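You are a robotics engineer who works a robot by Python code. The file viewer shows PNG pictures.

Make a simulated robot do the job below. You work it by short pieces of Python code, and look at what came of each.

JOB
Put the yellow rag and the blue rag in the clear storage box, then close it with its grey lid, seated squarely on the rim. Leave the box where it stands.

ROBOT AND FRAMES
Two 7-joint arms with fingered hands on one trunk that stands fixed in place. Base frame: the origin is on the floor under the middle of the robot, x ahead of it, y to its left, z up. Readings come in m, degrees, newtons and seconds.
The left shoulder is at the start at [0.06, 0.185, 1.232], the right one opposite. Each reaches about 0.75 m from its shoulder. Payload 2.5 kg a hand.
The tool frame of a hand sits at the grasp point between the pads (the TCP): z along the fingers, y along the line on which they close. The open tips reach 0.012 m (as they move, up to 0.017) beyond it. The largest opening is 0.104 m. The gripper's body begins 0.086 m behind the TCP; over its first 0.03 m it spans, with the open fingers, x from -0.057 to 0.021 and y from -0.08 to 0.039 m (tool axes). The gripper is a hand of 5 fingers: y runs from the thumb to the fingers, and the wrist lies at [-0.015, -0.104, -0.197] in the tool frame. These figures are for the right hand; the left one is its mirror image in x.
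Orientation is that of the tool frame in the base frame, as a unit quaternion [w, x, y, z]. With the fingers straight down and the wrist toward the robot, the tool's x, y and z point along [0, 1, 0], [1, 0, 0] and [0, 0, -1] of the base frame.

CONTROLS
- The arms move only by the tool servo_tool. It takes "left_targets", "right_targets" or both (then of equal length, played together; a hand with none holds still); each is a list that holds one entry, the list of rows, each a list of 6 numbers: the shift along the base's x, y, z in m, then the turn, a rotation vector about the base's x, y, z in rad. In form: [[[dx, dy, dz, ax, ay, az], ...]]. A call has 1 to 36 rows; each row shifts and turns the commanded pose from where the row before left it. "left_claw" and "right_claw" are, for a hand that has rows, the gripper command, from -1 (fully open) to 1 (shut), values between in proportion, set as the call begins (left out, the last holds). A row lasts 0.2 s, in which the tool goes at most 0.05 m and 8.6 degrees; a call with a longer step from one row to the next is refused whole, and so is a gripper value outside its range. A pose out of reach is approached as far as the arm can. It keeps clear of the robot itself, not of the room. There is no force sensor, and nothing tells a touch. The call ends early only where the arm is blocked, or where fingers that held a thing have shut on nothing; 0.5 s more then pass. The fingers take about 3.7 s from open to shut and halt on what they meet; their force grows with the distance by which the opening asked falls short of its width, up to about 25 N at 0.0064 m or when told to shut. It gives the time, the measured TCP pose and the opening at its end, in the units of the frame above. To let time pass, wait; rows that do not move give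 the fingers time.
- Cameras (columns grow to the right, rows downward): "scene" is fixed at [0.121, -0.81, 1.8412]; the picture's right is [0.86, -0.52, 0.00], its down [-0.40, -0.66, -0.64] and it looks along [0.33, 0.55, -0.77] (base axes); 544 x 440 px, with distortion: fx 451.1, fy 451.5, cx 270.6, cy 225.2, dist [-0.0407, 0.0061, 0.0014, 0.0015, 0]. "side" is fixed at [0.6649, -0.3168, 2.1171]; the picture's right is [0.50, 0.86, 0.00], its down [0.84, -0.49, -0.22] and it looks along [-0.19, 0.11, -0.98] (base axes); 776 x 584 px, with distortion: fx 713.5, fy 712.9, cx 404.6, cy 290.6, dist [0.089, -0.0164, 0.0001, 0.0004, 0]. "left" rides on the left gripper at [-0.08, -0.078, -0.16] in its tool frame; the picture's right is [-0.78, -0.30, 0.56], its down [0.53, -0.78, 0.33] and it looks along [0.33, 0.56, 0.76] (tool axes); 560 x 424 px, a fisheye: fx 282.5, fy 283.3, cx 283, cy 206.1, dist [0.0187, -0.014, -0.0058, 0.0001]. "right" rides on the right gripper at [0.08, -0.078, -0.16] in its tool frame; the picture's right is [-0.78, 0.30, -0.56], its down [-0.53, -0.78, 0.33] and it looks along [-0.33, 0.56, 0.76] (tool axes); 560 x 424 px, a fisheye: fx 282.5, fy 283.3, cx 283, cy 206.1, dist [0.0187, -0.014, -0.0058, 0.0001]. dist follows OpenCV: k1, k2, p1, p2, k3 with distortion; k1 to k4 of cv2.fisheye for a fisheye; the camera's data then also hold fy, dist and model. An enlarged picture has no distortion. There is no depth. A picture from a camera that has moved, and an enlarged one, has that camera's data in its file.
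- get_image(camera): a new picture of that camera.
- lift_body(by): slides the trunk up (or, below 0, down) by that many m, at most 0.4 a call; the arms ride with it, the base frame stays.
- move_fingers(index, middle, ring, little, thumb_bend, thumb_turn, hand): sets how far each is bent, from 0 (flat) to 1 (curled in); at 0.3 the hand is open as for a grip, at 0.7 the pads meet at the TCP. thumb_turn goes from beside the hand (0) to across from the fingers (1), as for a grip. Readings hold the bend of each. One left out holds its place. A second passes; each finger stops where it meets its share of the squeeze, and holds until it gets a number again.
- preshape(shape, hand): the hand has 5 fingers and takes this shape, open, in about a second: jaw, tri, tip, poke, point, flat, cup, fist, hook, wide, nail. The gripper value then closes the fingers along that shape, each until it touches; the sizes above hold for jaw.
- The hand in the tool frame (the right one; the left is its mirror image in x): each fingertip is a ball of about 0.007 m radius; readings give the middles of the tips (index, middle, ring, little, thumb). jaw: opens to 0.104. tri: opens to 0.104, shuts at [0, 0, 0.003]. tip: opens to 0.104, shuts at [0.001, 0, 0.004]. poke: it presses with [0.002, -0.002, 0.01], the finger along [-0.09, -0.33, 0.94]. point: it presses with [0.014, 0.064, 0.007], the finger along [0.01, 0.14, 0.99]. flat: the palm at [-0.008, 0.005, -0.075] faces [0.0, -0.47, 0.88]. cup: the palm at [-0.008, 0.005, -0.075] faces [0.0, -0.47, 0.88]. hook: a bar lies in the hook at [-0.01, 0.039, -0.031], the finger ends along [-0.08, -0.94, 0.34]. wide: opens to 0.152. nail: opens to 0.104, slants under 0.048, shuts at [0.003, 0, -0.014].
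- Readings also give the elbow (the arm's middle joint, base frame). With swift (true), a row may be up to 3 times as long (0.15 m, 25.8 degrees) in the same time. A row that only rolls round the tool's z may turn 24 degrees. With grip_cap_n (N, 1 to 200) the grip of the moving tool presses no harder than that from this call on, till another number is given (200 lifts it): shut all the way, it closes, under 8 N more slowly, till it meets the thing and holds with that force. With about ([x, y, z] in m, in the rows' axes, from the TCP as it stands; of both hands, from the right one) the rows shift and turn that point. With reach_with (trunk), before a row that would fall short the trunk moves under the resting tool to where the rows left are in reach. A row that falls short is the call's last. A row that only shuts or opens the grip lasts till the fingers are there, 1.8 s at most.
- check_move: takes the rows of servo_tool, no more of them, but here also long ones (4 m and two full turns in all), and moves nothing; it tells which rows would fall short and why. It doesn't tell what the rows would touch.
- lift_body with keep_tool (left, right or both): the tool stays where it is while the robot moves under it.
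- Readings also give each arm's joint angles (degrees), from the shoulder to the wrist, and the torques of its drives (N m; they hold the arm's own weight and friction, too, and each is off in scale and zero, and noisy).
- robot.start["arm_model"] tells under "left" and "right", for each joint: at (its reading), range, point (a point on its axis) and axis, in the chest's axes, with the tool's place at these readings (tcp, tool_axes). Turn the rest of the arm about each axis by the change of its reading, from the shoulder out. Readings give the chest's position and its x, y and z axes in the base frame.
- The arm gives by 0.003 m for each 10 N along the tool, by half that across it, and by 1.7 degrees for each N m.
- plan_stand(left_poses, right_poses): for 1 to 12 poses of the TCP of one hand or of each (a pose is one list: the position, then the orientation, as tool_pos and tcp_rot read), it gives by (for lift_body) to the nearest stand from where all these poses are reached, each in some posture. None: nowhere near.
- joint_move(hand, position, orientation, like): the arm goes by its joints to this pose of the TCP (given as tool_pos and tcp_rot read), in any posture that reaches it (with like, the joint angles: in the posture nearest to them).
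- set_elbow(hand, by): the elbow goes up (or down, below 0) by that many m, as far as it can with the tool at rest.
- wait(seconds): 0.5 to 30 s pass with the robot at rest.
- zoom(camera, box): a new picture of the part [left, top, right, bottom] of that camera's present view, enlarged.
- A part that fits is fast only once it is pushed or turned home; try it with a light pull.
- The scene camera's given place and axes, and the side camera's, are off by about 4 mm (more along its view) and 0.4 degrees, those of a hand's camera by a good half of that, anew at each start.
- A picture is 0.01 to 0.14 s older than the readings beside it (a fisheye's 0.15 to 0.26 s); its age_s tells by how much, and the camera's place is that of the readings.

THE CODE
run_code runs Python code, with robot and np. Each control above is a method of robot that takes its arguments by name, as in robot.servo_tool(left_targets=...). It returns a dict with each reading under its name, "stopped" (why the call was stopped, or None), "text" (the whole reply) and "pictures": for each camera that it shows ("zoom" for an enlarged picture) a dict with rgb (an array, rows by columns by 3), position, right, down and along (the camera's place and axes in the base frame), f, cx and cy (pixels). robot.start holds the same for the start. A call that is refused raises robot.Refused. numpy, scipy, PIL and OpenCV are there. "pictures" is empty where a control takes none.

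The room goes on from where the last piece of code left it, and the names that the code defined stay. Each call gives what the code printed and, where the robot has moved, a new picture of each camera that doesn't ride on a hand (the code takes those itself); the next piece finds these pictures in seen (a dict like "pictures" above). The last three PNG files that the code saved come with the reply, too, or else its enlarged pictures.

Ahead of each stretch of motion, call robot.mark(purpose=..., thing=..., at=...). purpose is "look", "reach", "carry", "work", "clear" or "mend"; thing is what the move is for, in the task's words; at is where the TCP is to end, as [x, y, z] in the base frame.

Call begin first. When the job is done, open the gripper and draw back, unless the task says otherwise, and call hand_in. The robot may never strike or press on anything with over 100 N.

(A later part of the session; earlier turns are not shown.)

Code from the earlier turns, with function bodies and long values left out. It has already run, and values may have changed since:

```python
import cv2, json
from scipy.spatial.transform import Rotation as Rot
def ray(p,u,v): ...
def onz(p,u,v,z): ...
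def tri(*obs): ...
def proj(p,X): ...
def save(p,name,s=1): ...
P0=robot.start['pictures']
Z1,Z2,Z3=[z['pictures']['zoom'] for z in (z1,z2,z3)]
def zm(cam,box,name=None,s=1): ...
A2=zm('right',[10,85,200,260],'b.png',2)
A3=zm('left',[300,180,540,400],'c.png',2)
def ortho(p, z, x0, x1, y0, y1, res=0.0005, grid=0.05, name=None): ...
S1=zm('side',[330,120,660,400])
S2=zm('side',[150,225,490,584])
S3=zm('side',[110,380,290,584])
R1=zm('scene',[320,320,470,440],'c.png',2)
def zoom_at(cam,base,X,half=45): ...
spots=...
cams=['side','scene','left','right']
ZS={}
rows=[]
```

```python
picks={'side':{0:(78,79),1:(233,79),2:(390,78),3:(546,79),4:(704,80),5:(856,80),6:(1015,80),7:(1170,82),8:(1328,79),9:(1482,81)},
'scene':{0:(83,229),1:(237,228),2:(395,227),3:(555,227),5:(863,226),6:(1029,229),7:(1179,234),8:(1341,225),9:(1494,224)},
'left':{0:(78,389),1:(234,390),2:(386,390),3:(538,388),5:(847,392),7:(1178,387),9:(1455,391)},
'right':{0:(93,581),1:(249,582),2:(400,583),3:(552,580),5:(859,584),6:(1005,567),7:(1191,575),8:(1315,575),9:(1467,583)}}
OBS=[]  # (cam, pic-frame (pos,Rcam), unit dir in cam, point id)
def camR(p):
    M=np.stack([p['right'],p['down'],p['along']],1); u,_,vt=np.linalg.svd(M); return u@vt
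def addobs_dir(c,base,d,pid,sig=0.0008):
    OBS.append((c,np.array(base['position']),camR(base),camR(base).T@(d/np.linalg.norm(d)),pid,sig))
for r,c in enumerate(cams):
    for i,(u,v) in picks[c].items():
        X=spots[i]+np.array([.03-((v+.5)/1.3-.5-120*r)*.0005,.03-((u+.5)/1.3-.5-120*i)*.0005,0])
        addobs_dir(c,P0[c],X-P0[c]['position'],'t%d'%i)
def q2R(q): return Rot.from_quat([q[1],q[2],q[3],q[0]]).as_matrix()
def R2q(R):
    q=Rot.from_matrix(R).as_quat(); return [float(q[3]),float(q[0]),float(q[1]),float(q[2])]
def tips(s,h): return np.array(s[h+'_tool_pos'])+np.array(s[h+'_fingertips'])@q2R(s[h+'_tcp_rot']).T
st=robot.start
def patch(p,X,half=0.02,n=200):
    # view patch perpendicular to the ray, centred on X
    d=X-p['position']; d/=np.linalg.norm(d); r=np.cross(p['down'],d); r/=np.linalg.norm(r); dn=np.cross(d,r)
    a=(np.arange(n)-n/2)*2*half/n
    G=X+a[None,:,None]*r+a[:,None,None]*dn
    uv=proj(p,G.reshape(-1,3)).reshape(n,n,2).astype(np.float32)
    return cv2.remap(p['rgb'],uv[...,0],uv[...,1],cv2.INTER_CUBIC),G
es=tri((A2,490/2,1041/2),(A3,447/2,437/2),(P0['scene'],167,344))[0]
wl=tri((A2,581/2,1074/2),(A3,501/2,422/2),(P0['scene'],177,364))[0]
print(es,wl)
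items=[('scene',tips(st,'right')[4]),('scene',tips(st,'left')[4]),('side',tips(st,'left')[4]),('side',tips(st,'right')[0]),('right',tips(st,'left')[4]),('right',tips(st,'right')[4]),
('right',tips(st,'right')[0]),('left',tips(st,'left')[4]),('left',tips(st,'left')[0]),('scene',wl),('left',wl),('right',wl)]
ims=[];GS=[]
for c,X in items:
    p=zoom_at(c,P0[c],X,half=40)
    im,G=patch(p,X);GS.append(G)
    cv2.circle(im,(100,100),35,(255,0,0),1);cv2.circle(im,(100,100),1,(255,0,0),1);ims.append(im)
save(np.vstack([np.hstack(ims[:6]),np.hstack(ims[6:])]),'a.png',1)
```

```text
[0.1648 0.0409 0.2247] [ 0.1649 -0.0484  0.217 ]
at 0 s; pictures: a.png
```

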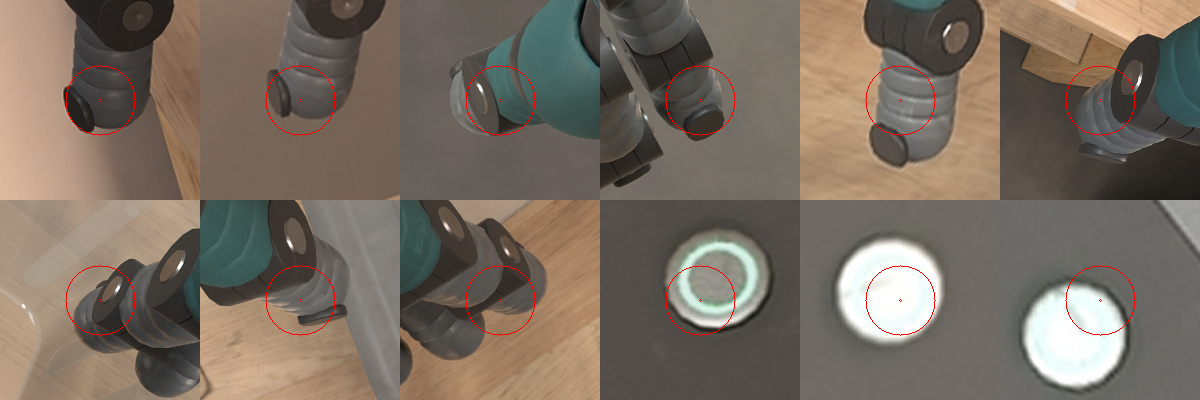

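```python
from scipy.optimize import least_squares
pk=[(110,91),(113,82),(87,100),(95,105),(112,127),(113,122),(107,123),(110,88),(115,88),(118,76),(90,90),(75,134)]
KNOWN={}
for k,((c,X),G,(u,v)) in enumerate(zip(items,GS,pk)):
    d=G[v,u]-P0[c]['position']
    if k<9:
        KNOWN['k%d'%k]=X; addobs_dir(c,P0[c],d,'k%d'%k,sig=0.0013/np.linalg.norm(d))
    else: addobs_dir(c,P0[c],d,'wl')
INIT={'t%d'%i:s for i,s in enumerate(spots)};INIT['wl']=wl
def bundle():
    ids=sorted({o[4] for o in OBS if o[4] not in KNOWN})
    x0=np.concatenate([np.zeros(24),[0.893]]+[INIT[i] for i in ids])
    def res(x):
        r=[];C={c:x[6*k:6*k+6] for k,c in enumerate(cams)};Pt={i:x[25+3*k:28+3*k] for k,i in enumerate(ids)};Pt.update(KNOWN)
        for c in cams:
            s=1 if c in('side','scene') else .6
            r+=list(C[c][:3]/(np.array([.003,.003,.005])*s))+list(C[c][3:]/(np.radians(.3)*s))
        for c,o,Rc,d,pid,sig in OBS:
            R=Rc@Rot.from_rotvec(C[c][3:]).as_matrix(); v=R.T@(Pt[pid]-o-Rc@C[c][:3]); r+=list((v/np.linalg.norm(v)-d)/sig)
        for i in ids:
            if i[0]=='t': r.append((Pt[i][2]-x[24])/.0002)
        return np.array(r)
    s=least_squares(res,x0,x_scale=0.003)
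    cov=np.linalg.inv(s.jac.T@s.jac)
    C={c:s.x[6*k:6*k+6] for k,c in enumerate(cams)}
    print('cost',s.cost,'n',len(s.fun),'table',s.x[24],'+-',cov[24,24]**.5)
    for c in cams: print(c,C[c][:3],np.degrees(C[c][3:]))
    return C,s.x[24],{i:s.x[25+3*k:28+3*k] for k,i in enumerate(ids)}
CAL,ZT,PT=bundle()
def fix(p,c,base=None):
    base=base or P0[c]; Rc=camR(base); D=Rc@Rot.from_rotvec(CAL[c][3:]).as_matrix()@Rc.T
    q=dict(p); q['position']=np.array(p['position'])+Rc@CAL[c][:3]
    M=D@camR(p); q['right'],q['down'],q['along']=M[:,0],M[:,1],M[:,2]
    return q
a=ortho(fix(S2,'side'),1.115,0.3,0.78,-0.58,-0.2,res=0.0006)
b=ortho(fix(Z3,'scene'),1.115,0.3,0.78,-0.58,-0.2,res=0.0006)
save(np.hstack([a,b]),'a.png')
B1=zm('scene',[225,215,345,335],'b.png',2)
B2=zm('right',[165,190,300,300],'c.png',2)
```

```text
cost 12.219703495055375 n 175 table 0.8781750472377111 +- 0.0027528731563779647
side [-0.0003 -0.002  -0.0013] [-0.1744  0.1945 -0.0778]
scene [-0.0017  0.0007  0.0036] [-0.1455 -0.1491  0.2351]
left [-0.0023  0.0021 -0.0012] [-0.1543  0.0751  0.0744]
right [-0.0011 -0.0038 -0.0025] [0.1653 0.1053 0.0708]
at 0 s; pictures: a.png, b.png, c.png
```

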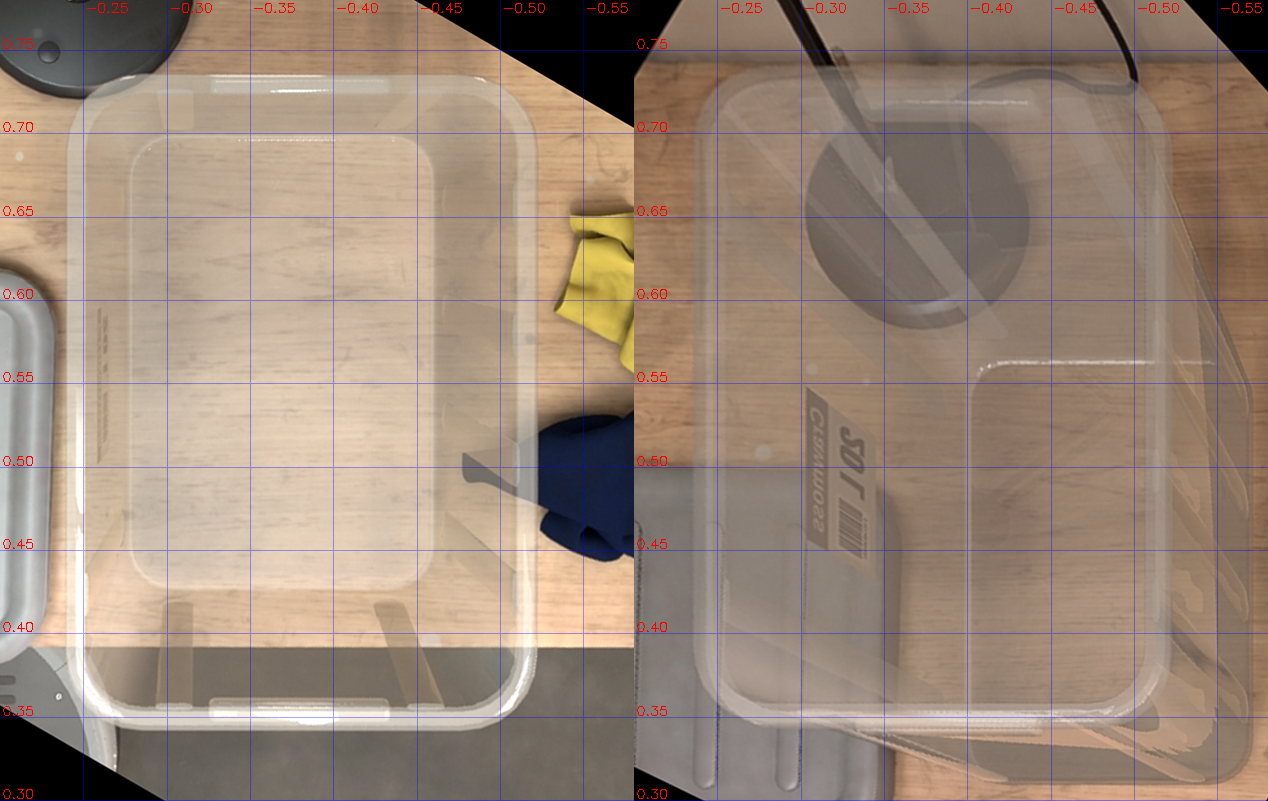

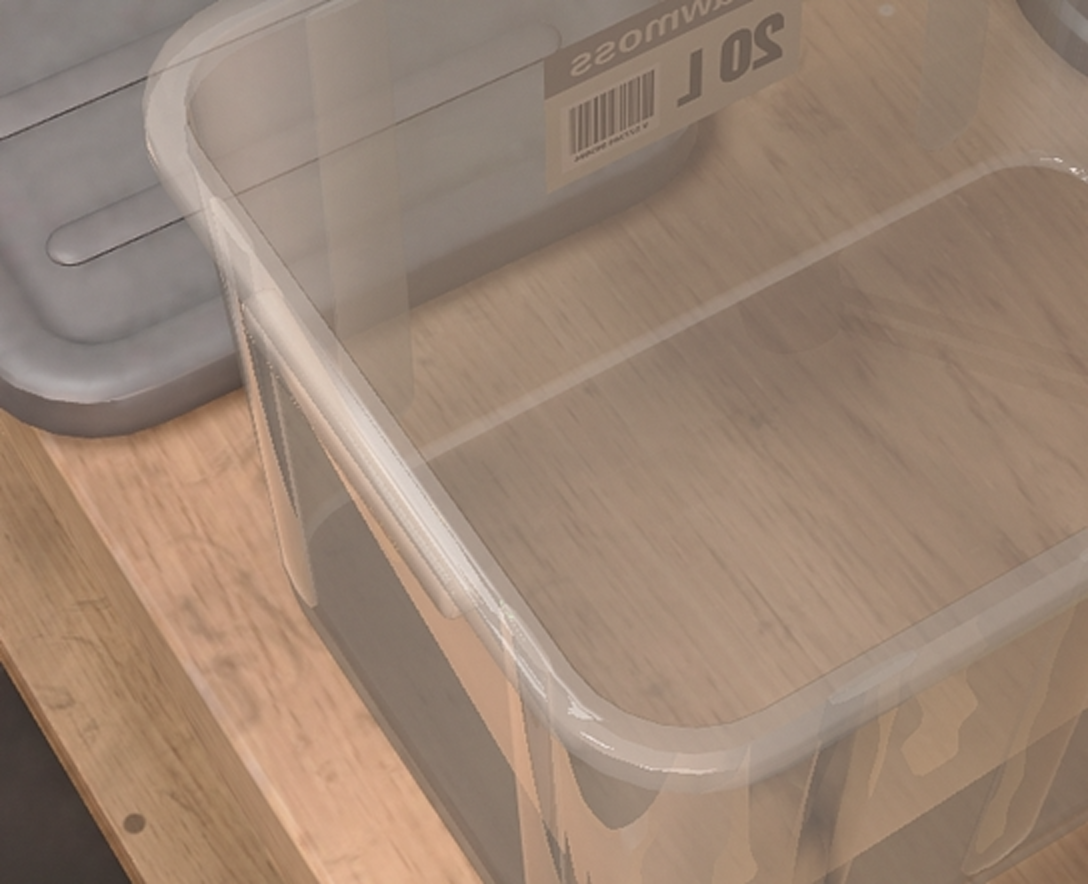

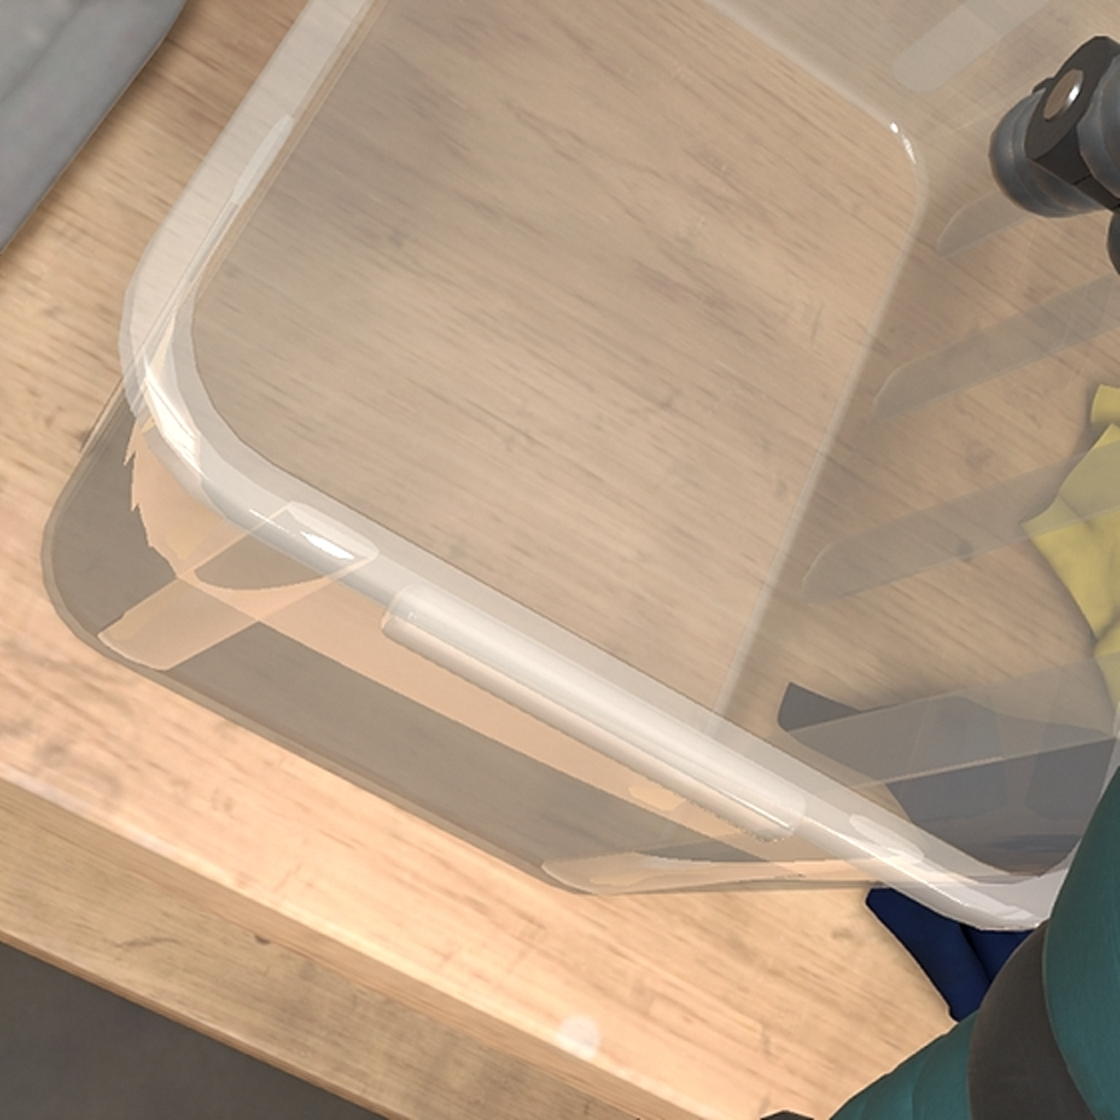

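```python
fS2=fix(S2,'side');fR1=fix(R1,'scene');fS=fix(P0['side'],'side');fC=fix(P0['scene'],'scene');fL=fix(P0['left'],'left');fR=fix(P0['right'],'right')
for nm,a,b in [('y corner',(378,645),(537,207)),('y corner2',(410,750),(735,114)),('y tip',(213,629),(585,590)),('y fold',(222,617),(548,535)),('y top',(330,806),(835,298)),('y mid',(298,762),(818,314)),('y e',(291,634),(555,390)),('b corner',(156,619),(582,704)),('b corner2',(123,559),(459,829)),('b c3',(140,491),(294,794)),('b tip',(395,459),(135,209))]:
    print(nm,tri((fS2,a[0]/1.5,a[1]/1.5),(fR1,b[0]/2,b[1]/2)))
print('lamp top',tri((fS,672,427),(fC,347,36),(fL,252,35)))
print('lamp elbow',tri((fS,494,548),(fC,409,143),(fL,398,25)))
print('lamp base',onz(fS,495,510,.9),'shade r',onz(fS,607,405,1.25),onz(fS,722,415,1.25))
print('screwbox',onz(fS,690,120,.9),onz(fS,714,142,.9),'screws',onz(fC,226,100,.88),'bottle',onz(fC,329,150,.88))
print('edge',onz(fS2,0,448/1.5,ZT),onz(fS2,690/1.5,68/1.5,ZT))
# rim height: inner edge far/right from side vs scene / right camera
fB1=fix(B1,'scene');fB2=fix(B2,'right')
for z in (1.10,1.105,1.11,1.115):
    print(z,'near inner',onz(fS2,320/1.5,201/1.5,z)[0],onz(fB1,400/2,433/2,z)[0],onz(fB2,600/2,663/2,z)[0])
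AM=robot.start['arm_model']
def fk(h,q,cz):
    m=AM[h];R=np.eye(3);t=np.zeros(3);pts=[];ax=[]
    for i in range(7):
        p=np.array(m['point'][i]);a=np.array(m['axis'][i]);a/=np.linalg.norm(a)
        pts.append(R@p+t);ax.append(R@a)
        Ri=Rot.from_rotvec(a*np.radians(q[i]-m['at'][i])).as_matrix()
        t=R@(p-Ri@p)+t;R=R@Ri
    o=np.array([0.0027,-0.002,cz]);C=np.array(robot.start['chest axes']).T
    return C@(R@np.array(m['tcp'])+t)+o,C@R@np.array(m['tool_axes']).T,np.array(pts)@C.T+o
for h in('left','right'):
    p,R,pts=fk(h,AM[h]['at'],1.2332);print(p,R.T@(pts[5]-p),R.T@(pts[6]-p)); 
    q=np.array(AM[h]['at']);
    for e in(2,10,20,30):
        q[3]=e;pts=fk(h,q,1.2)[2];print(e,np.linalg.norm(pts[5]-pts[1]))
```

```text
y corner (array([ 0.578 , -0.5812,  0.8866]), [0.0, 0.0])
y corner2 (array([ 0.6489, -0.5919,  0.894 ]), [0.0002, 0.0002])
y tip (array([ 0.5129, -0.6759,  0.8802]), [0.0016, 0.0016])
y fold (array([ 0.5096, -0.6617,  0.8945]), [0.0001, 0.0001])
y top (array([ 0.6492, -0.654 ,  0.872 ]), [0.0071, 0.0071])
y mid (array([ 0.6185, -0.6558,  0.9054]), [0.0007, 0.0007])
y e (array([ 0.5426, -0.6286,  0.8884]), [0.0004, 0.0004])
b corner (array([ 0.4879, -0.702 ,  0.8901]), [0.0001, 0.0001])
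b corner2 (array([ 0.4395, -0.7079,  0.8801]), [0.0006, 0.0006])
b c3 (array([ 0.4048, -0.6771,  0.8837]), [0.0008, 0.0008])
b tip (array([ 0.4726, -0.5149,  0.8812]), [0.0002, 0.0002])
lamp top (array([ 0.7854, -0.05  ,  1.3212]), [0.0018, 0.0025, 0.0025])
lamp elbow (array([ 0.8232, -0.2744,  1.1512]), [0.0023, 0.0036, 0.0017])
lamp base [ 0.8196 -0.2323  0.9   ] shade r [ 0.7396 -0.0773  1.25  ] [0.8154 0.0324 1.25  ]
screwbox [0.4154 0.4325 0.9   ] [0.4723 0.4446 0.9   ] screws [0.6958 0.4598 0.88  ] bottle [0.8509 0.044  0.88  ]
edge [ 0.3277 -0.7495  0.8782] [ 0.3297 -0.1995  0.8782]
1.1 near inner 0.35079803947800203 0.36247778960446997 0.36149695182232955
1.105 near inner 0.3523317907702717 0.3608380806420576 0.35960627624189456
1.11 near inner 0.3538655420625414 0.3591983716796451 0.35771560066145947
1.115 near inner 0.355399293354811 0.3575586627172327 0.3558249250810244
[0.4709 0.0064 1.3202] [ 0.015  -0.1045 -0.1973] [ 0.015  -0.0713 -0.1534]
2 0.5256419538446381
10 0.5265114920876598
20 0.5239948218585954
30 0.5174934989514663
[ 0.2598 -0.3062  1.4018] [-0.0149 -0.1045 -0.1973] [-0.015  -0.0714 -0.1534]
2 0.5257122741649926
10 0.5265768178270058
20 0.5240534884918681
30 0.5175450912592118
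at 0 s; pictures: none, as the robot has not moved
```

```python
BC=np.array([0.5385,-0.381]);ZR=1.117
RD=np.array([[0,1,0],[1,0,0],[0,0,-1.]]).T
def ori(yaw,pitch,roll):
    # pitch>0: fingers swing forward (wrist lower); roll about the hand's forward axis
    return (Rot.from_euler('z',yaw,degrees=True)*Rot.from_euler('x',roll,degrees=True)*Rot.from_euler('y',-pitch,degrees=True)).as_matrix()@RD
def boxd(P,solid=False):
    P=np.atleast_2d(P);z=np.clip(P[:,2],ZT,ZR);ins=0.008+0.022*(ZR-z)/(ZR-ZT)
    q=np.abs(P[:,:2]-BC)-np.array([0.196,0.141])+0.05
    d=np.linalg.norm(np.maximum(q,0),axis=1)+np.minimum(q.max(1),0)-0.05
    w=d+ins; w=np.maximum(w,0) if solid else np.abs(w)
    return np.minimum(np.hypot(w,P[:,2]-z),np.hypot(d+.006,P[:,2]-ZR+.006)-.007)
def spheres(h,p,R,pts):
    m=np.array([1 if h=='right' else -1,1,1.]);S=[];r=[]
    for a,b,rr in((pts[1],pts[3],.05),(pts[3],pts[5],.042)):
        for t in np.linspace(0,1,12): S.append(a+(b-a)*t);r.append(rr)
    for v,rr in(([-.015,-.071,-.153],.036),([-.015,-.045,-.125],.034),([-.015,-.01,-.095],.036),([.005,.03,-.07],.018),([-.04,.03,-.07],.018),([.08,-.078,-.16],.024),([.05,-.078,-.16],.015)):
        S.append(p+R@(np.array(v)*m));r.append(rr)
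    return np.array(S),np.array(r)
def ik(h,p,R,cz,q0,w=0.0002):
    lo,hi=np.array(AM[h]['range']).T;q0=np.clip(q0,lo+.1,hi-.1)
    def f(q):
        a,B,_=fk(h,q,cz);return np.concatenate([a-p,0.2*Rot.from_matrix(B@R.T).as_rotvec(),w*np.radians(q-q0)*10])
    s=least_squares(f,q0,bounds=(lo,hi),x_scale=50,max_nfev=60);return s.x,np.linalg.norm(s.fun[:6])
WR={'right':np.array([-.015,-.1045,-.1973]),'left':np.array([.015,-.1045,-.1973])}
def quick(p,R,cz,h='right'):
    sh=np.array([.06,-.185 if h=='right' else .185,cz]);w=p+R@WR[h];L=np.linalg.norm(w-sh)
    u=(w-sh)/L;out=np.cross(u,[0,0,1]);out/=np.linalg.norm(out);out*=1 if h=='right' else -1
    a=min(.2708,(L*L+.2708**2-.2558**2)/(2*L));e=sh+u*a+np.sqrt(.2708**2-a*a)*out*.3
    S,r=spheres(h,p,R,[0,sh,0,e,0,w]);d=boxd(S)-r
    return L,d[:24].min(),d[24:].min(),w
for nm,p in(('yellow',[.56,-.648,ZT+.014]),('yellow',[.545,-.652,ZT+.014]),('blue',[.45,-.635,ZT+.014])):
  p=np.array(p);print(nm)
  for pitch in(0,10,15,20,25,30,35,40,45):
    best=None
    for yaw in range(-50,21,5):
      for roll in(0,5,10,15):
        for cz in np.arange(.95,1.29,.02):
            L,da,dh,w=quick(p,ori(yaw,pitch,roll),cz)
            if L<.519 and(best is None or min(da,dh)>best[0]): best=(min(da,dh),pitch,yaw,roll,cz,L,da,dh,*w)
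    if best: print(np.array(best))
```

```text
yellow
[ -0.0155  20.     -45.      15.       1.01     0.5165  -0.0155  -0.0047   0.4052  -0.5685   1.0329]
[ -0.      25.     -35.      15.       0.99     0.5177   0.0082  -0.       0.3858  -0.5863   1.0184]
[  0.0016  30.     -30.      15.       0.95     0.517    0.0211   0.0016   0.3736  -0.5926   1.0029]
[  0.0055  35.     -25.      15.       0.95     0.5157   0.0345   0.0055   0.3626  -0.601    0.9865]
[  0.0117  40.     -20.      15.       0.95     0.5178   0.0465   0.0117   0.3532  -0.6113   0.9694]
[  0.0091  45.     -15.       5.       0.95     0.516    0.0518   0.0091   0.3485  -0.6127   0.9562]
yellow
[ -0.0138  15.     -50.      15.       1.01     0.519   -0.0138   0.0041   0.4038  -0.5721   1.0463]
[  0.0048  20.     -40.      15.       0.99     0.5174   0.0082   0.0048   0.3839  -0.5863   1.0329]
[  0.004   25.     -35.      15.       0.95     0.5153   0.0204   0.004    0.3708  -0.5903   1.0184]
[  0.0063  30.     -25.      10.       0.95     0.5177   0.0367   0.0063   0.3586  -0.6041   1.0064]
[  0.0124  35.     -20.      10.       0.95     0.5182   0.0504   0.0124   0.3471  -0.6145   0.9897]
[  0.0157  40.     -20.      15.       0.95     0.5128   0.0598   0.0157   0.3382  -0.6153   0.9694]
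[  0.0239  45.     -15.      15.       0.95     0.5185   0.0703   0.0239   0.3307  -0.6272   0.9517]
blue
[  0.0275   0.     -35.      15.       1.05     0.5186   0.0562   0.0275   0.3268  -0.6288   1.0789]
[  0.0336  10.     -20.      15.       1.05     0.5188   0.0858   0.0336   0.3006  -0.6445   1.0584]
[  0.0427  15.     -15.      15.       1.03     0.5188   0.101    0.0427   0.2885  -0.6505   1.0463]
[ 0.0522 20.      0.      0.      0.99    0.5189  0.1048  0.0522  0.2843 -0.65    1.0418]
[ 0.0619 25.     -5.     10.      0.99    0.5178  0.1198  0.0619  0.2693 -0.6575  1.0222]
[ 0.0743 30.     -5.     15.      0.97    0.5188  0.1314  0.0743  0.2576 -0.6635  1.0029]
[ 0.0852 35.      0.     10.      0.99    0.5189  0.1377  0.0852  0.2512 -0.6674  0.9897]
[ 0.0961 40.      5.      0.      0.95    0.5179  0.1443  0.0961  0.2452 -0.668   0.9761]
[ 0.1021 45.      5.      0.      0.95    0.5156  0.1512  0.1021  0.2387 -0.6685  0.9578]
at 0 s; pictures: none, as the robot has not moved
```

```python
p=fix(zm('side',[440,10,600,130]),'side');im=p['rgb'].copy()
Rl=q2R(st['left_tcp_rot']);pl=np.array(st['left_tool_pos'])
for t in(0,.01,.02,.03):
    X=pl+Rl@(np.array([-.08,-.078,-.16])-t*np.array([.33,.56,.76]));uv=proj(p,X)[0]
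    cv2.circle(im,tuple(int(a) for a in uv),3,(255,0,0),-1)
    if t==.01: cv2.circle(im,tuple(int(a) for a in uv),int(.02*p['f']/((X-p['position'])@p['along'])),(255,0,0),1)
save(im,'a.png')
for p in([.555,-.650,ZT+.014],[.54,-.652,ZT+.014]):
  p=np.array(p);print(p)
  for roll in(15,20,25,30,35,40):
    for pitch in(5,10,15,20,25,30,35):
      best=None
      for yaw in np.arange(-70,21,2.5):
        for cz in (.98,1.02,1.06):
            L,da,dh,w=quick(p,ori(yaw,pitch,roll),cz)
            if L<.521 and(best is None or min(da,dh)>best[0]): best=(min(da,dh),pitch,yaw,roll,cz,L,da,dh,*w,*np.degrees(np.arcsin(ori(yaw,pitch,roll)[2,:2])))
      if best and best[0]>.012: print(np.array(best))
```

```text
[ 0.555  -0.65    0.8922]
[  0.0128  35.     -22.5     15.       0.98     0.5192   0.0427   0.0128   0.3557  -0.6116   0.9865  15.      33.6441]
[  0.0122  30.     -30.      20.       0.98     0.5169   0.0328   0.0122   0.3639  -0.6028   0.9985  20.      28.0243]
[  0.0156  35.     -25.      20.       0.98     0.5171   0.044    0.0156   0.3542  -0.6103   0.9826  20.      32.6146]
[  0.014   20.     -42.5     25.       1.02     0.5205   0.014    0.0179   0.3809  -0.5947   1.0215  25.      18.0578]
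[  0.0161  25.     -37.5     25.       0.98     0.5172   0.0248   0.0161   0.3708  -0.5975   1.0079  25.      22.521 ]
[  0.0212  30.     -30.      25.       0.98     0.5205   0.0389   0.0212   0.3593  -0.6106   0.9933  25.      26.9462]
[  0.0186  35.     -27.5     25.       0.98     0.5146   0.0452   0.0186   0.3526  -0.6084   0.978   25.      31.3213]
[  0.0194  20.     -45.      30.       0.98     0.5186   0.0194   0.0234   0.3757  -0.5949   1.0143  30.      17.2294]
[  0.0254  25.     -37.5     30.       0.98     0.5196   0.0323   0.0254   0.3648  -0.6053   1.0013  30.      21.469 ]
[  0.0254  30.     -32.5     30.       0.98     0.5178   0.0414   0.0254   0.3566  -0.6093   0.9874  30.      25.6589]
[  0.0271  35.     -27.5     30.       0.98     0.5181   0.05     0.0271   0.3492  -0.6148   0.9727  30.      29.784 ]
[  0.0166  15.     -52.5     35.       0.98     0.5196   0.0166   0.0327   0.3783  -0.594    1.0175  35.      12.2403]
[  0.0281  20.     -45.      35.       0.98     0.5195   0.0281   0.0324   0.3685  -0.6022   1.0062  35.      16.2701]
[  0.0302  25.     -40.      35.       0.98     0.5162   0.0359   0.0302   0.361   -0.6041   0.9939  35.      20.2544]
[  0.0346  30.     -32.5     35.       0.98     0.5209   0.047    0.0346   0.3523  -0.6161   0.9807  35.      24.1782]
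[  0.0303  35.     -30.      35.       0.98     0.5148   0.051    0.0303   0.3476  -0.6118   0.9669  35.      28.0243]
[  0.0165  10.     -60.      40.       0.98     0.5193   0.0165   0.0429   0.3784  -0.5936   1.0175  40.       7.6443]
[  0.0262  15.     -52.5     40.       0.98     0.519    0.0262   0.0411   0.37    -0.6004   1.0078  40.      11.4356]
[  0.0362  20.     -45.      40.       0.98     0.5207   0.0362   0.0416   0.3617  -0.609    0.9972  40.      15.1889]
[  0.0394  25.     -40.      40.       0.98     0.5182   0.0427   0.0394   0.3556  -0.6106   0.9857  40.      18.8895]
[  0.0385  30.     -35.      40.       0.98     0.5172   0.0492   0.0385   0.3497  -0.6134   0.9734  40.      22.521 ]
[  0.039   35.     -30.      40.       0.98     0.5177   0.0554   0.039    0.3444  -0.6172   0.9604  40.      26.0647]
[ 0.54   -0.652   0.8922]
[  0.0149  30.     -25.      15.       0.98     0.5172   0.0469   0.0149   0.3495  -0.613    1.0029  15.      28.8791]
[  0.0203  35.     -20.      15.       0.98     0.519    0.059    0.0203   0.3393  -0.6224   0.9865  15.      33.6441]
[  0.0175  20.     -37.5     20.       1.02     0.5197   0.0258   0.0175   0.3688  -0.6029   1.0277  20.      18.7472]
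[  0.0171  25.     -32.5     20.       0.98     0.5174   0.0378   0.0171   0.3575  -0.607    1.0136  20.      23.399 ]
[  0.019   30.     -27.5     20.       0.98     0.5158   0.0494   0.019    0.347   -0.6131   0.9985  20.      28.0243]
[  0.023   35.     -22.5     20.       0.98     0.517    0.0603   0.023    0.3377  -0.6211   0.9826  20.      32.6146]
[  0.0172  15.     -47.5     25.       1.02     0.5187   0.0172   0.0237   0.3763  -0.5958   1.034   25.      13.5663]
[  0.0235  20.     -40.      25.       0.98     0.5194   0.0312   0.0235   0.3637  -0.6044   1.0215  25.      18.0578]
[  0.0267  25.     -32.5     25.       1.02     0.5205   0.0445   0.0267   0.3519  -0.6158   1.0079  25.      22.521 ]
[  0.0282  30.     -27.5     25.       0.98     0.52     0.0552   0.0282   0.3428  -0.6212   0.9933  25.      26.9462]
[  0.026   35.     -25.      25.       0.98     0.5145   0.0616   0.026    0.3359  -0.6193   0.978   25.      31.3213]
[  0.0274  15.     -47.5     30.       1.02     0.5197   0.0274   0.0328   0.3674  -0.6039   1.0263  30.      12.9525]
[  0.0332  20.     -40.      30.       1.02     0.5206   0.0394   0.0332   0.3566  -0.6128   1.0143  30.      17.2294]
[  0.0319  25.     -35.      30.       0.98     0.5185   0.0489   0.0319   0.348   -0.6156   1.0013  30.      21.469 ]
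[  0.0324  30.     -30.      30.       0.98     0.5174   0.0577   0.0324   0.34    -0.62     0.9874  30.      25.6589]
[  0.0347  35.     -25.      30.       0.98     0.5185   0.0661   0.0347   0.3329  -0.6258   0.9727  30.      29.784 ]
[  0.0129   5.     -65.      35.       1.02     0.5187   0.0129   0.0452   0.3802  -0.5927   1.0371  35.       4.094 ]
[  0.0265  10.     -55.      35.       1.02     0.5209   0.0265   0.0437   0.3685  -0.6046   1.0279  35.       8.1777]
[  0.0337  15.     -50.      35.       0.98     0.5171   0.0337   0.0383   0.361   -0.6037   1.0175  35.      12.2403]
[  0.0386  20.     -42.5     35.       0.98     0.518    0.0448   0.0386   0.3516  -0.6124   1.0062  35.      16.2701]
[  0.0368  25.     -37.5     35.       0.98     0.5153   0.0524   0.0368   0.3442  -0.6146   0.9939  35.      20.2544]
[  0.0366  30.     -32.5     35.       0.98     0.5143   0.06     0.0366   0.3373  -0.6181   0.9807  35.      24.1782]
[  0.0379  35.     -27.5     35.       0.98     0.5151   0.0673   0.0379   0.3311  -0.6228   0.9669  35.      28.0243]
[  0.0281   5.     -62.5     40.       1.02     0.5205   0.0281   0.0549   0.3669  -0.6053   1.0261  40.       3.8282]
[  0.0367  10.     -55.      40.       1.02     0.5207   0.0367   0.0521   0.3592  -0.6112   1.0175  40.       7.6443]
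[  0.043   15.     -50.      40.       0.98     0.5174   0.043    0.0472   0.353   -0.6105   1.0078  40.      11.4356]
[  0.0482  20.     -42.5     40.       0.98     0.5199   0.0525   0.0482   0.3451  -0.6195   0.9972  40.      15.1889]
[  0.0464  25.     -37.5     40.       0.98     0.518    0.059    0.0464   0.339   -0.6214   0.9857  40.      18.8895]
[  0.046   30.     -32.5     40.       0.98     0.5175   0.0653   0.046    0.3333  -0.6244   0.9734  40.      22.521 ]
[  0.0469  35.     -27.5     40.       0.98     0.5186   0.0713   0.0469   0.3282  -0.6284   0.9604  40.      26.0647]
at 0 s; pictures: a.png
```

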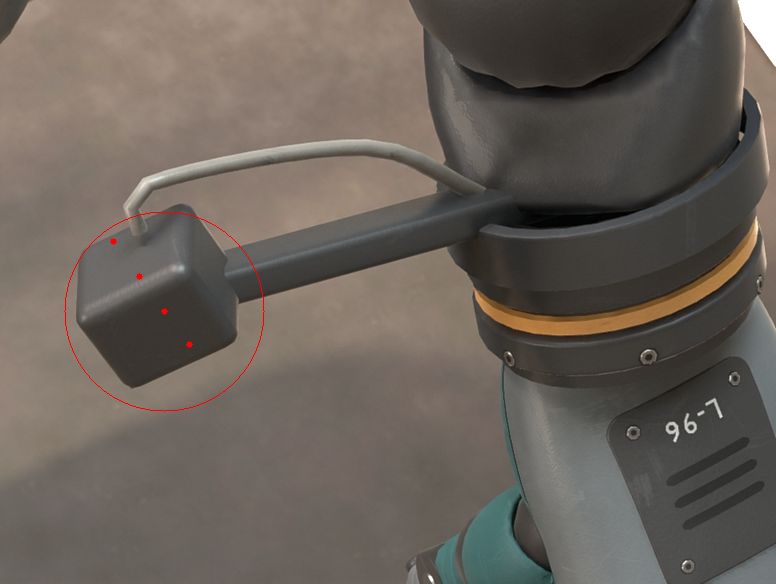

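```python
from scipy.spatial.transform import Slerp
from scipy.ndimage import gaussian_filter1d
CUR={h:(np.array(st[h+'_tool_pos']),q2R(st[h+'_tcp_rot'])) for h in('left','right')}
LAST=st
def ease(n,ramp=3):
    v=np.minimum(1,np.minimum(np.arange(n)+.6,np.arange(n)[::-1]+.6)/ramp);return np.concatenate([[0],np.cumsum(v)/v.sum()])
def path(start,wps,step=.035,deg=6.5,blend=.025):
    W=[start]+[(np.array(p,float),R) for p,R in wps]
    P=np.array([w[0] for w in W]);Rs=Rot.from_matrix([w[1] for w in W])
    seg=np.maximum(np.linalg.norm(np.diff(P,axis=0),axis=1)/step,np.degrees((Rs[1:]*Rs[:-1].inv()).magnitude())/deg)+1e-6
    T=np.concatenate([[0],np.cumsum(seg)]);t=np.linspace(0,T[-1],400)
    D=np.hstack([np.stack([np.interp(t,T,P[:,k]) for k in range(3)],1),(Slerp(T,Rs)(t)*Rs[0].inv()).as_rotvec()])
    if len(W)>2:
        E=np.vstack([2*D[0]-D[:0:-1],D,2*D[-1]-D[-2::-1]]);D=gaussian_filter1d(E,min(60,blend/step/T[-1]*400),axis=0)[399:799]
    n=1
    while np.diff(ease(n)).max()*T[-1]>1: n+=1
    s=ease(n)*T[-1];D=np.stack([np.interp(s,t,D[:,k]) for k in range(6)],1)
    return [(d[:3],(Rot.from_rotvec(d[3:])*Rs[0]).as_matrix()) for d in D]
def torows(ps): return [[float(x) for x in np.concatenate([b[0]-a[0],Rot.from_matrix(b[1]@a[1].T).as_rotvec()])] for a,b in zip(ps,ps[1:])]
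def show(r,hs=('right',)):
    global LAST;LAST=r
    print('t',r['clock'],'stopped',r['stopped'],'chest',r['chest position'])
    for h in hs:
        p=np.array(r[h+'_tool_pos']);R=q2R(r[h+'_tcp_rot'])
        print(h,p,'err',p-CUR[h][0],np.degrees(Rot.from_matrix(R@CUR[h][1].T).as_rotvec()).round(1),'gap',r[h+'_finger_gap'],'bend',r[h+'_bend'])
        print('  q',r[h+'_joint angles'],'tau',r[h+'_joint torques'],'elbow',r[h+'_elbow']);print('  tips',r[h+'_fingertips'])
def play(paths,**kw):
    r=robot.servo_tool(**{h+'_targets':[torows(ps)] for h,ps in paths.items()},**kw)
    for h,ps in paths.items(): CUR[h]=ps[-1]
    show(r,tuple(paths));return r
def simulate(h,ps,cz,q=None,every=2):
    q=np.array(LAST[h+'_joint angles']) if q is None else q
    for i,(p,R) in enumerate(ps):
        q,e=ik(h,p,R,cz,q);pts=fk(h,q,cz)[2];S,r=spheres(h,p,R,pts);d=boxd(S)-r
        if i%every==0 or i==len(ps)-1: print(i,p.round(3),q.round(0),'e%.3f L%.3f arm%.3f hand%.3f'%(e,np.linalg.norm(pts[5]-pts[1]),d[:24].min(),d[24:].min()),pts[3].round(2))
    return q
RY=ori(-42.5,20,28);GY=np.array([.548,-.654,ZT+.018])
preY=GY+np.array([-.04,-.01,.045+.18])
ps=path(CUR['right'],[([.42,-.62,1.30],ori(-32,15,20)),(preY,RY)])
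q=simulate('right',ps,1.233)
for dz in(.06,.12,.18): simulate('right',[(preY-[0,0,dz],RY)],1.233-dz,q)
simulate('right',[(GY,RY)],1.053,q)
print(robot.check_move(right_targets=[torows(ps+[(GY+[0,0,.18],RY)])])['text'])
```

```text
0 [ 0.263 -0.308  1.399] [ 28. 135.  21.  89. 134. -96.  14.] e0.000 L0.401 arm0.271 hand0.337 [-0.01 -0.37  1.42]
2 [ 0.274 -0.328  1.392] [ 28. 132.  18.  89. 131. -94.  14.] e0.000 L0.402 arm0.271 hand0.329 [-0.01 -0.38  1.41]
4 [ 0.3   -0.381  1.376] [ 30. 127.  12.  87. 124. -90.  14.] e0.000 L0.407 arm0.271 hand0.310 [-0.01 -0.4   1.39]
6 [ 0.329 -0.438  1.358] [ 30. 121.   7.  83. 117. -85.  13.] e0.000 L0.421 arm0.271 hand0.290 [ 0.01 -0.41  1.37]
8 [ 0.357 -0.495  1.34 ] [ 27. 117.   4.  75. 112. -79.  11.] e0.000 L0.441 arm0.271 hand0.272 [ 0.02 -0.43  1.35]
10 [ 0.386 -0.552  1.322] [ 18. 114.   6.  64. 112. -71.   8.] e0.000 L0.467 arm0.271 hand0.259 [ 0.04 -0.43  1.35]
12 [ 0.414 -0.605  1.301] [  1. 113.  12.  49. 119. -64.   3.] e0.000 L0.495 arm0.267 hand0.249 [ 0.08 -0.43  1.34]
14 [ 0.443 -0.631  1.254] [ -7. 109.  13.  48. 120. -53.   4.] e0.000 L0.497 arm0.252 hand0.214 [ 0.09 -0.44  1.32]
16 [ 0.471 -0.646  1.196] [-19. 105.  15.  49. 123. -40.   7.] e0.000 L0.494 arm0.199 hand0.172 [ 0.1  -0.44  1.3 ]
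18 [ 0.498 -0.659  1.142] [-42. 106.  24.  44. 137. -28.   3.] e0.000 L0.501 arm0.145 hand0.135 [ 0.13 -0.44  1.28]
20 [ 0.508 -0.664  1.121] [-54. 108.  31.  40. 145. -25.  -1.] e0.000 L0.506 arm0.124 hand0.119 [ 0.14 -0.44  1.27]
0 [ 0.508 -0.664  1.061] [-54. 108.  31.  40. 145. -25.  -2.] e0.000 L0.507 arm0.081 hand0.079 [ 0.14 -0.44  1.21]
0 [ 0.508 -0.664  1.001] [-54. 108.  31.  40. 145. -25.  -2.] e0.000 L0.507 arm0.055 hand0.033 [ 0.14 -0.44  1.15]
0 [ 0.508 -0.664  0.941] [-54. 108.  31.  40. 145. -25.  -2.] e0.000 L0.507 arm0.061 hand0.026 [ 0.14 -0.44  1.09]
0 [ 0.548 -0.654  0.896] [-66. 115.  27.  40. 164. -15.  -7.] e0.012 L0.507 arm0.030 hand0.027 [ 0.18 -0.43  1.09]
right hand would fall short: row 21 (row 21: joint 1, 5 at its end (1 is at the shoulder); short by 0.021 m and 0.0 degrees; another posture of the arm reaches the last pose; with reach_with the robot looks for a place from which the rows are in reach)
right fingertips at the last pose, as now bent (base frame): [[0.586, -0.693, 1.096], [0.577, -0.704, 1.087], [0.564, -0.716, 1.082], [0.544, -0.726, 1.091], [0.513, -0.609, 1.058]]
at 0 s; pictures: scene, side
```

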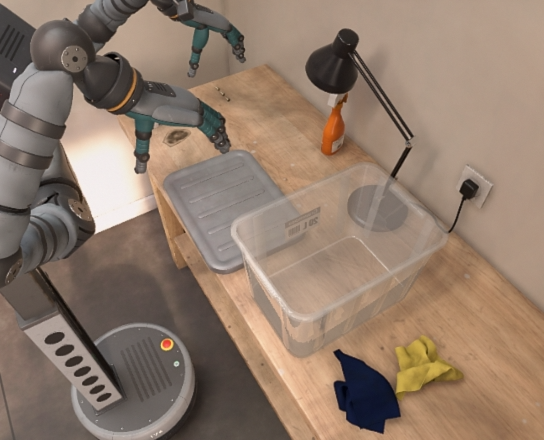

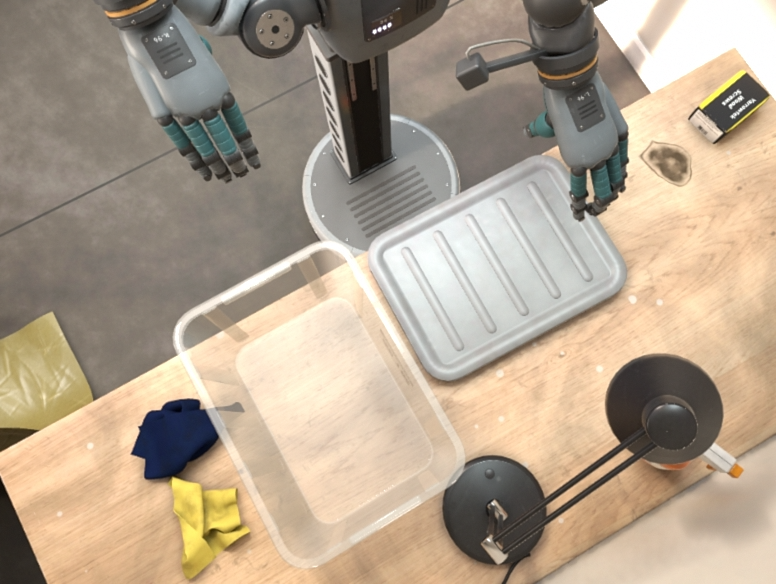

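```python
def postures(h,p,R,cz,q3s=(-120,-90,-60,-30,0,30)):
    lo,hi=np.array(AM[h]['range']).T
    for q3 in q3s:
        best=None
        for q5 in(-90,0,90):
            def f(x):
                q=np.insert(x,2,q3);a,B,_=fk(h,q,cz);return np.concatenate([a-p,0.2*Rot.from_matrix(B@R.T).as_rotvec()])
            l=np.delete(lo,2);u=np.delete(hi,2);u[4]=0;u[1]=90
            s=least_squares(f,[70,50,40,q5,-40,0],bounds=(l,u),x_scale=50,max_nfev=50)
            if best is None or s.cost<best.cost: best=s
            if s.cost<1e-9: break
        q=np.insert(best.x,2,q3);pts=fk(h,q,cz)[2];S,r=spheres(h,p,R,pts);d=boxd(S)-r
        print(q.round(0),'e%.3f arm%.3f hand%.3f'%(np.sqrt(2*best.cost),d[:24].min(),d[24:].min()),pts[3].round(3))
print('preY');postures('right',preY,RY,1.233)
print('GY');postures('right',GY,RY,1.053)
print('release');postures('right',np.array([.56,-.39,1.25]),ori(-20,35,10),1.053)
print('lid on box');postures('right',np.array([.50,-.535,1.11]),ori(0,0,8),1.29)
```

```text
preY
[ 111.   76. -120.   40.  122.  -29.    7.] e0.000 arm0.122 hand0.119 [ 0.139 -0.443  1.253]
[ 93.  77. -90.  40. 107. -33.  11.] e0.000 arm0.120 hand0.119 [ 0.138 -0.444  1.237]
[ 74.  76. -60.  40.  94. -37.  12.] e0.000 arm0.117 hand0.119 [ 0.14  -0.443  1.221]
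[ 60.  72. -30.  40.  79. -43.  12.] e0.000 arm0.111 hand0.119 [ 0.148 -0.439  1.202]
[ 54.  64.   0.  40.  57. -52.   7.] e0.000 arm0.099 hand0.119 [ 0.167 -0.428  1.179]
[ 60.  52.  30.  40.  29. -61.  -4.] e0.000 arm0.080 hand0.119 [ 0.205 -0.404  1.168]
GY
[  94.   64. -120.   24.  151.  -25.   -9.] e0.000 arm0.032 hand0.027 [ 0.194 -0.421  1.053]
[ 84.  65. -90.  24. 123. -28.  -1.] e0.000 arm0.033 hand0.027 [ 0.19  -0.422  1.04 ]
[ 74.  64. -60.  24.  99. -33.   2.] e0.000 arm0.033 hand0.027 [ 0.191 -0.421  1.026]
[ 67.  61. -30.  24.  76. -38.   2.] e0.000 arm0.032 hand0.027 [ 0.196 -0.416  1.013]
[ 64.  55.   0.  24.  52. -43.  -3.] e0.000 arm0.027 hand0.027 [ 0.207 -0.407  1.003]
[ 67.  49.  30.  24.  25. -48. -10.] e0.000 arm0.020 hand0.027 [ 0.224 -0.394  1.001]
release
[ 152.   53. -120.   70.   80.  -58.   42.] e0.000 arm0.139 hand0.186 [ 0.153 -0.389  1.205]
[134.  55. -90.  70.  66. -69.  38.] e0.000 arm0.111 hand0.186 [ 0.182 -0.396  1.172]
[117.  53. -60.  70.  52. -79.  32.] e0.000 arm0.079 hand0.186 [ 0.214 -0.389  1.142]
[103.  43. -30.  70.  34. -88.  22.] e0.000 arm0.038 hand0.186 [ 0.254 -0.363  1.116]
[ 98.  26.   0.  70.   8. -95.   5.] e0.000 arm-0.005 hand0.186 [ 0.297 -0.305  1.105]
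[103.   6.  30.  70. -24. -92. -16.] e0.000 arm0.003 hand0.186 [ 0.316 -0.225  1.131]
lid on box
[ 104.   63. -120.   31.  138.  -61.  -40.] e0.000 arm0.149 hand0.048 [ 0.195 -0.418  1.313]
[ 92.  65. -90.  31. 117. -65. -36.] e0.000 arm0.145 hand0.048 [ 0.194 -0.42   1.295]
[ 81.  63. -60.  31.  96. -71. -35.] e0.000 arm0.138 hand0.048 [ 0.197 -0.418  1.278]
[ 72.  59. -30.  31.  74. -77. -35.] e0.000 arm0.130 hand0.048 [ 0.206 -0.411  1.261]
[ 69.  52.   0.  31.  48. -84. -39.] e0.000 arm0.120 hand0.048 [ 0.222 -0.398  1.248]
[ 72.  43.  30.  31.  16. -89. -47.] e0.000 arm0.115 hand0.048 [ 0.245 -0.378  1.248]
at 0 s; pictures: none, as the robot has not moved
```

```python
hiY=np.array([.50,-.675,1.19])
q1,e=ik('right',hiY,RY,1.233,np.array([80,76,-60,40,94,-42,12.]));print(q1,e)
q0=np.array(st['right_joint angles']);mn=9
for t in np.linspace(0,1,11):
    p,R,pts=fk('right',q0+(q1-q0)*t,1.233);S,r=spheres('right',p,R,pts);T=p+np.array(st['right_fingertips'])@R.T
    mn=min(mn,(boxd(S)-r).min(),boxd(T).min());print(p.round(3),pts[3].round(2))
print(mn); assert mn>.06
robot.mark(purpose='reach',thing='yellow rag',at=GY.tolist())
robot.preshape(shape='tri',hand='right')
r=robot.joint_move(hand='right',position=hiY.tolist(),orientation=R2q(RY),like=q1.tolist());CUR['right']=(hiY,RY);show(r)
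def grab_spots(c,pts,name='a.png',half=25):
    base=robot.get_image(camera=c)['pictures'][c];row=[];fb=fix(base,c,base)
    for i,X in pts.items():
        p=zoom_at(c,fb,X,half=half);im=np.zeros((160,160,3),np.uint8)
        if p is not None: im=ortho(fix(p,c,base),X[2],X[0]-.02,X[0]+.02,X[1]-.02,X[1]+.02,res=.00025,grid=0)[:160,:160].copy()
        cv2.putText(im,i,(2,12),0,.45,(255,0,0),1);row.append(im)
    save(np.hstack(row),name);return base,fb,{k:v.copy() for k,v in pts.items()}
def add_spots(c,g,pk):
    base,fb,pts=g;keys=list(pts)
    for i,(u,v) in pk.items():
        X=pts[i]+np.array([.02-v*.00025,.02-(u-160*keys.index(i))*.00025,0]);d=X-fb['position']
        OBS.append((c,np.array(base['position']),camR(base),camR(fb).T@(d/np.linalg.norm(d)),i,0.001))
g1=grab_spots('right',{k:PT[k] for k in PT if k[0]=='t'});save(g1[0],'r.png',2)
```

```text
[ 94.4396  71.2465 -61.1589  29.4039  84.6277 -49.591    6.5283] 5.2038904173569064e-05
[ 0.26  -0.306  1.402] [-0.02 -0.37  1.42]
[ 0.275 -0.368  1.414] [-0.02 -0.39  1.39]
[ 0.288 -0.432  1.412] [-0.02 -0.41  1.36]
[ 0.302 -0.495  1.395] [-0.01 -0.43  1.33]
[ 0.32  -0.551  1.365] [ 0.   -0.44  1.3 ]
[ 0.344 -0.596  1.327] [ 0.02 -0.45  1.28]
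[ 0.373 -0.629  1.285] [ 0.05 -0.45  1.26]
[ 0.405 -0.651  1.246] [ 0.07 -0.46  1.25]
[ 0.439 -0.663  1.214] [ 0.1  -0.45  1.24]
[ 0.471 -0.67   1.194] [ 0.13 -0.45  1.24]
[ 0.5   -0.675  1.19 ] [ 0.16 -0.44  1.25]
0.12079354277212251
t 4.0 stopped None chest [0.0043, -0.0027, 1.2327]
right [ 0.5013 -0.6778  1.1893] err [ 0.0013 -0.0028 -0.0007] [ 0.1  0.3 -0. ] gap 0.1019 bend [0.31, 0.3, 0.95, 0.96, 0.3, 0.97]
  q [93.6, 71.7, -58.7, 30.5, 82.7, -50.5, 7.0] tau [6.15, -0.82, 2.43, 2.47, 0.38, 0.98, 0.02] elbow [0.16, -0.4365, 1.2519]
  tips [[0.009, 0.0592, 0.0032], [-0.0089, 0.0592, 0.0036], [-0.0245, -0.0071, -0.0557], [-0.0357, -0.0078, -0.0616], [0.0005, -0.0605, 0.0024]]
at 4 s; pictures: scene, side, a.png, r.png
```

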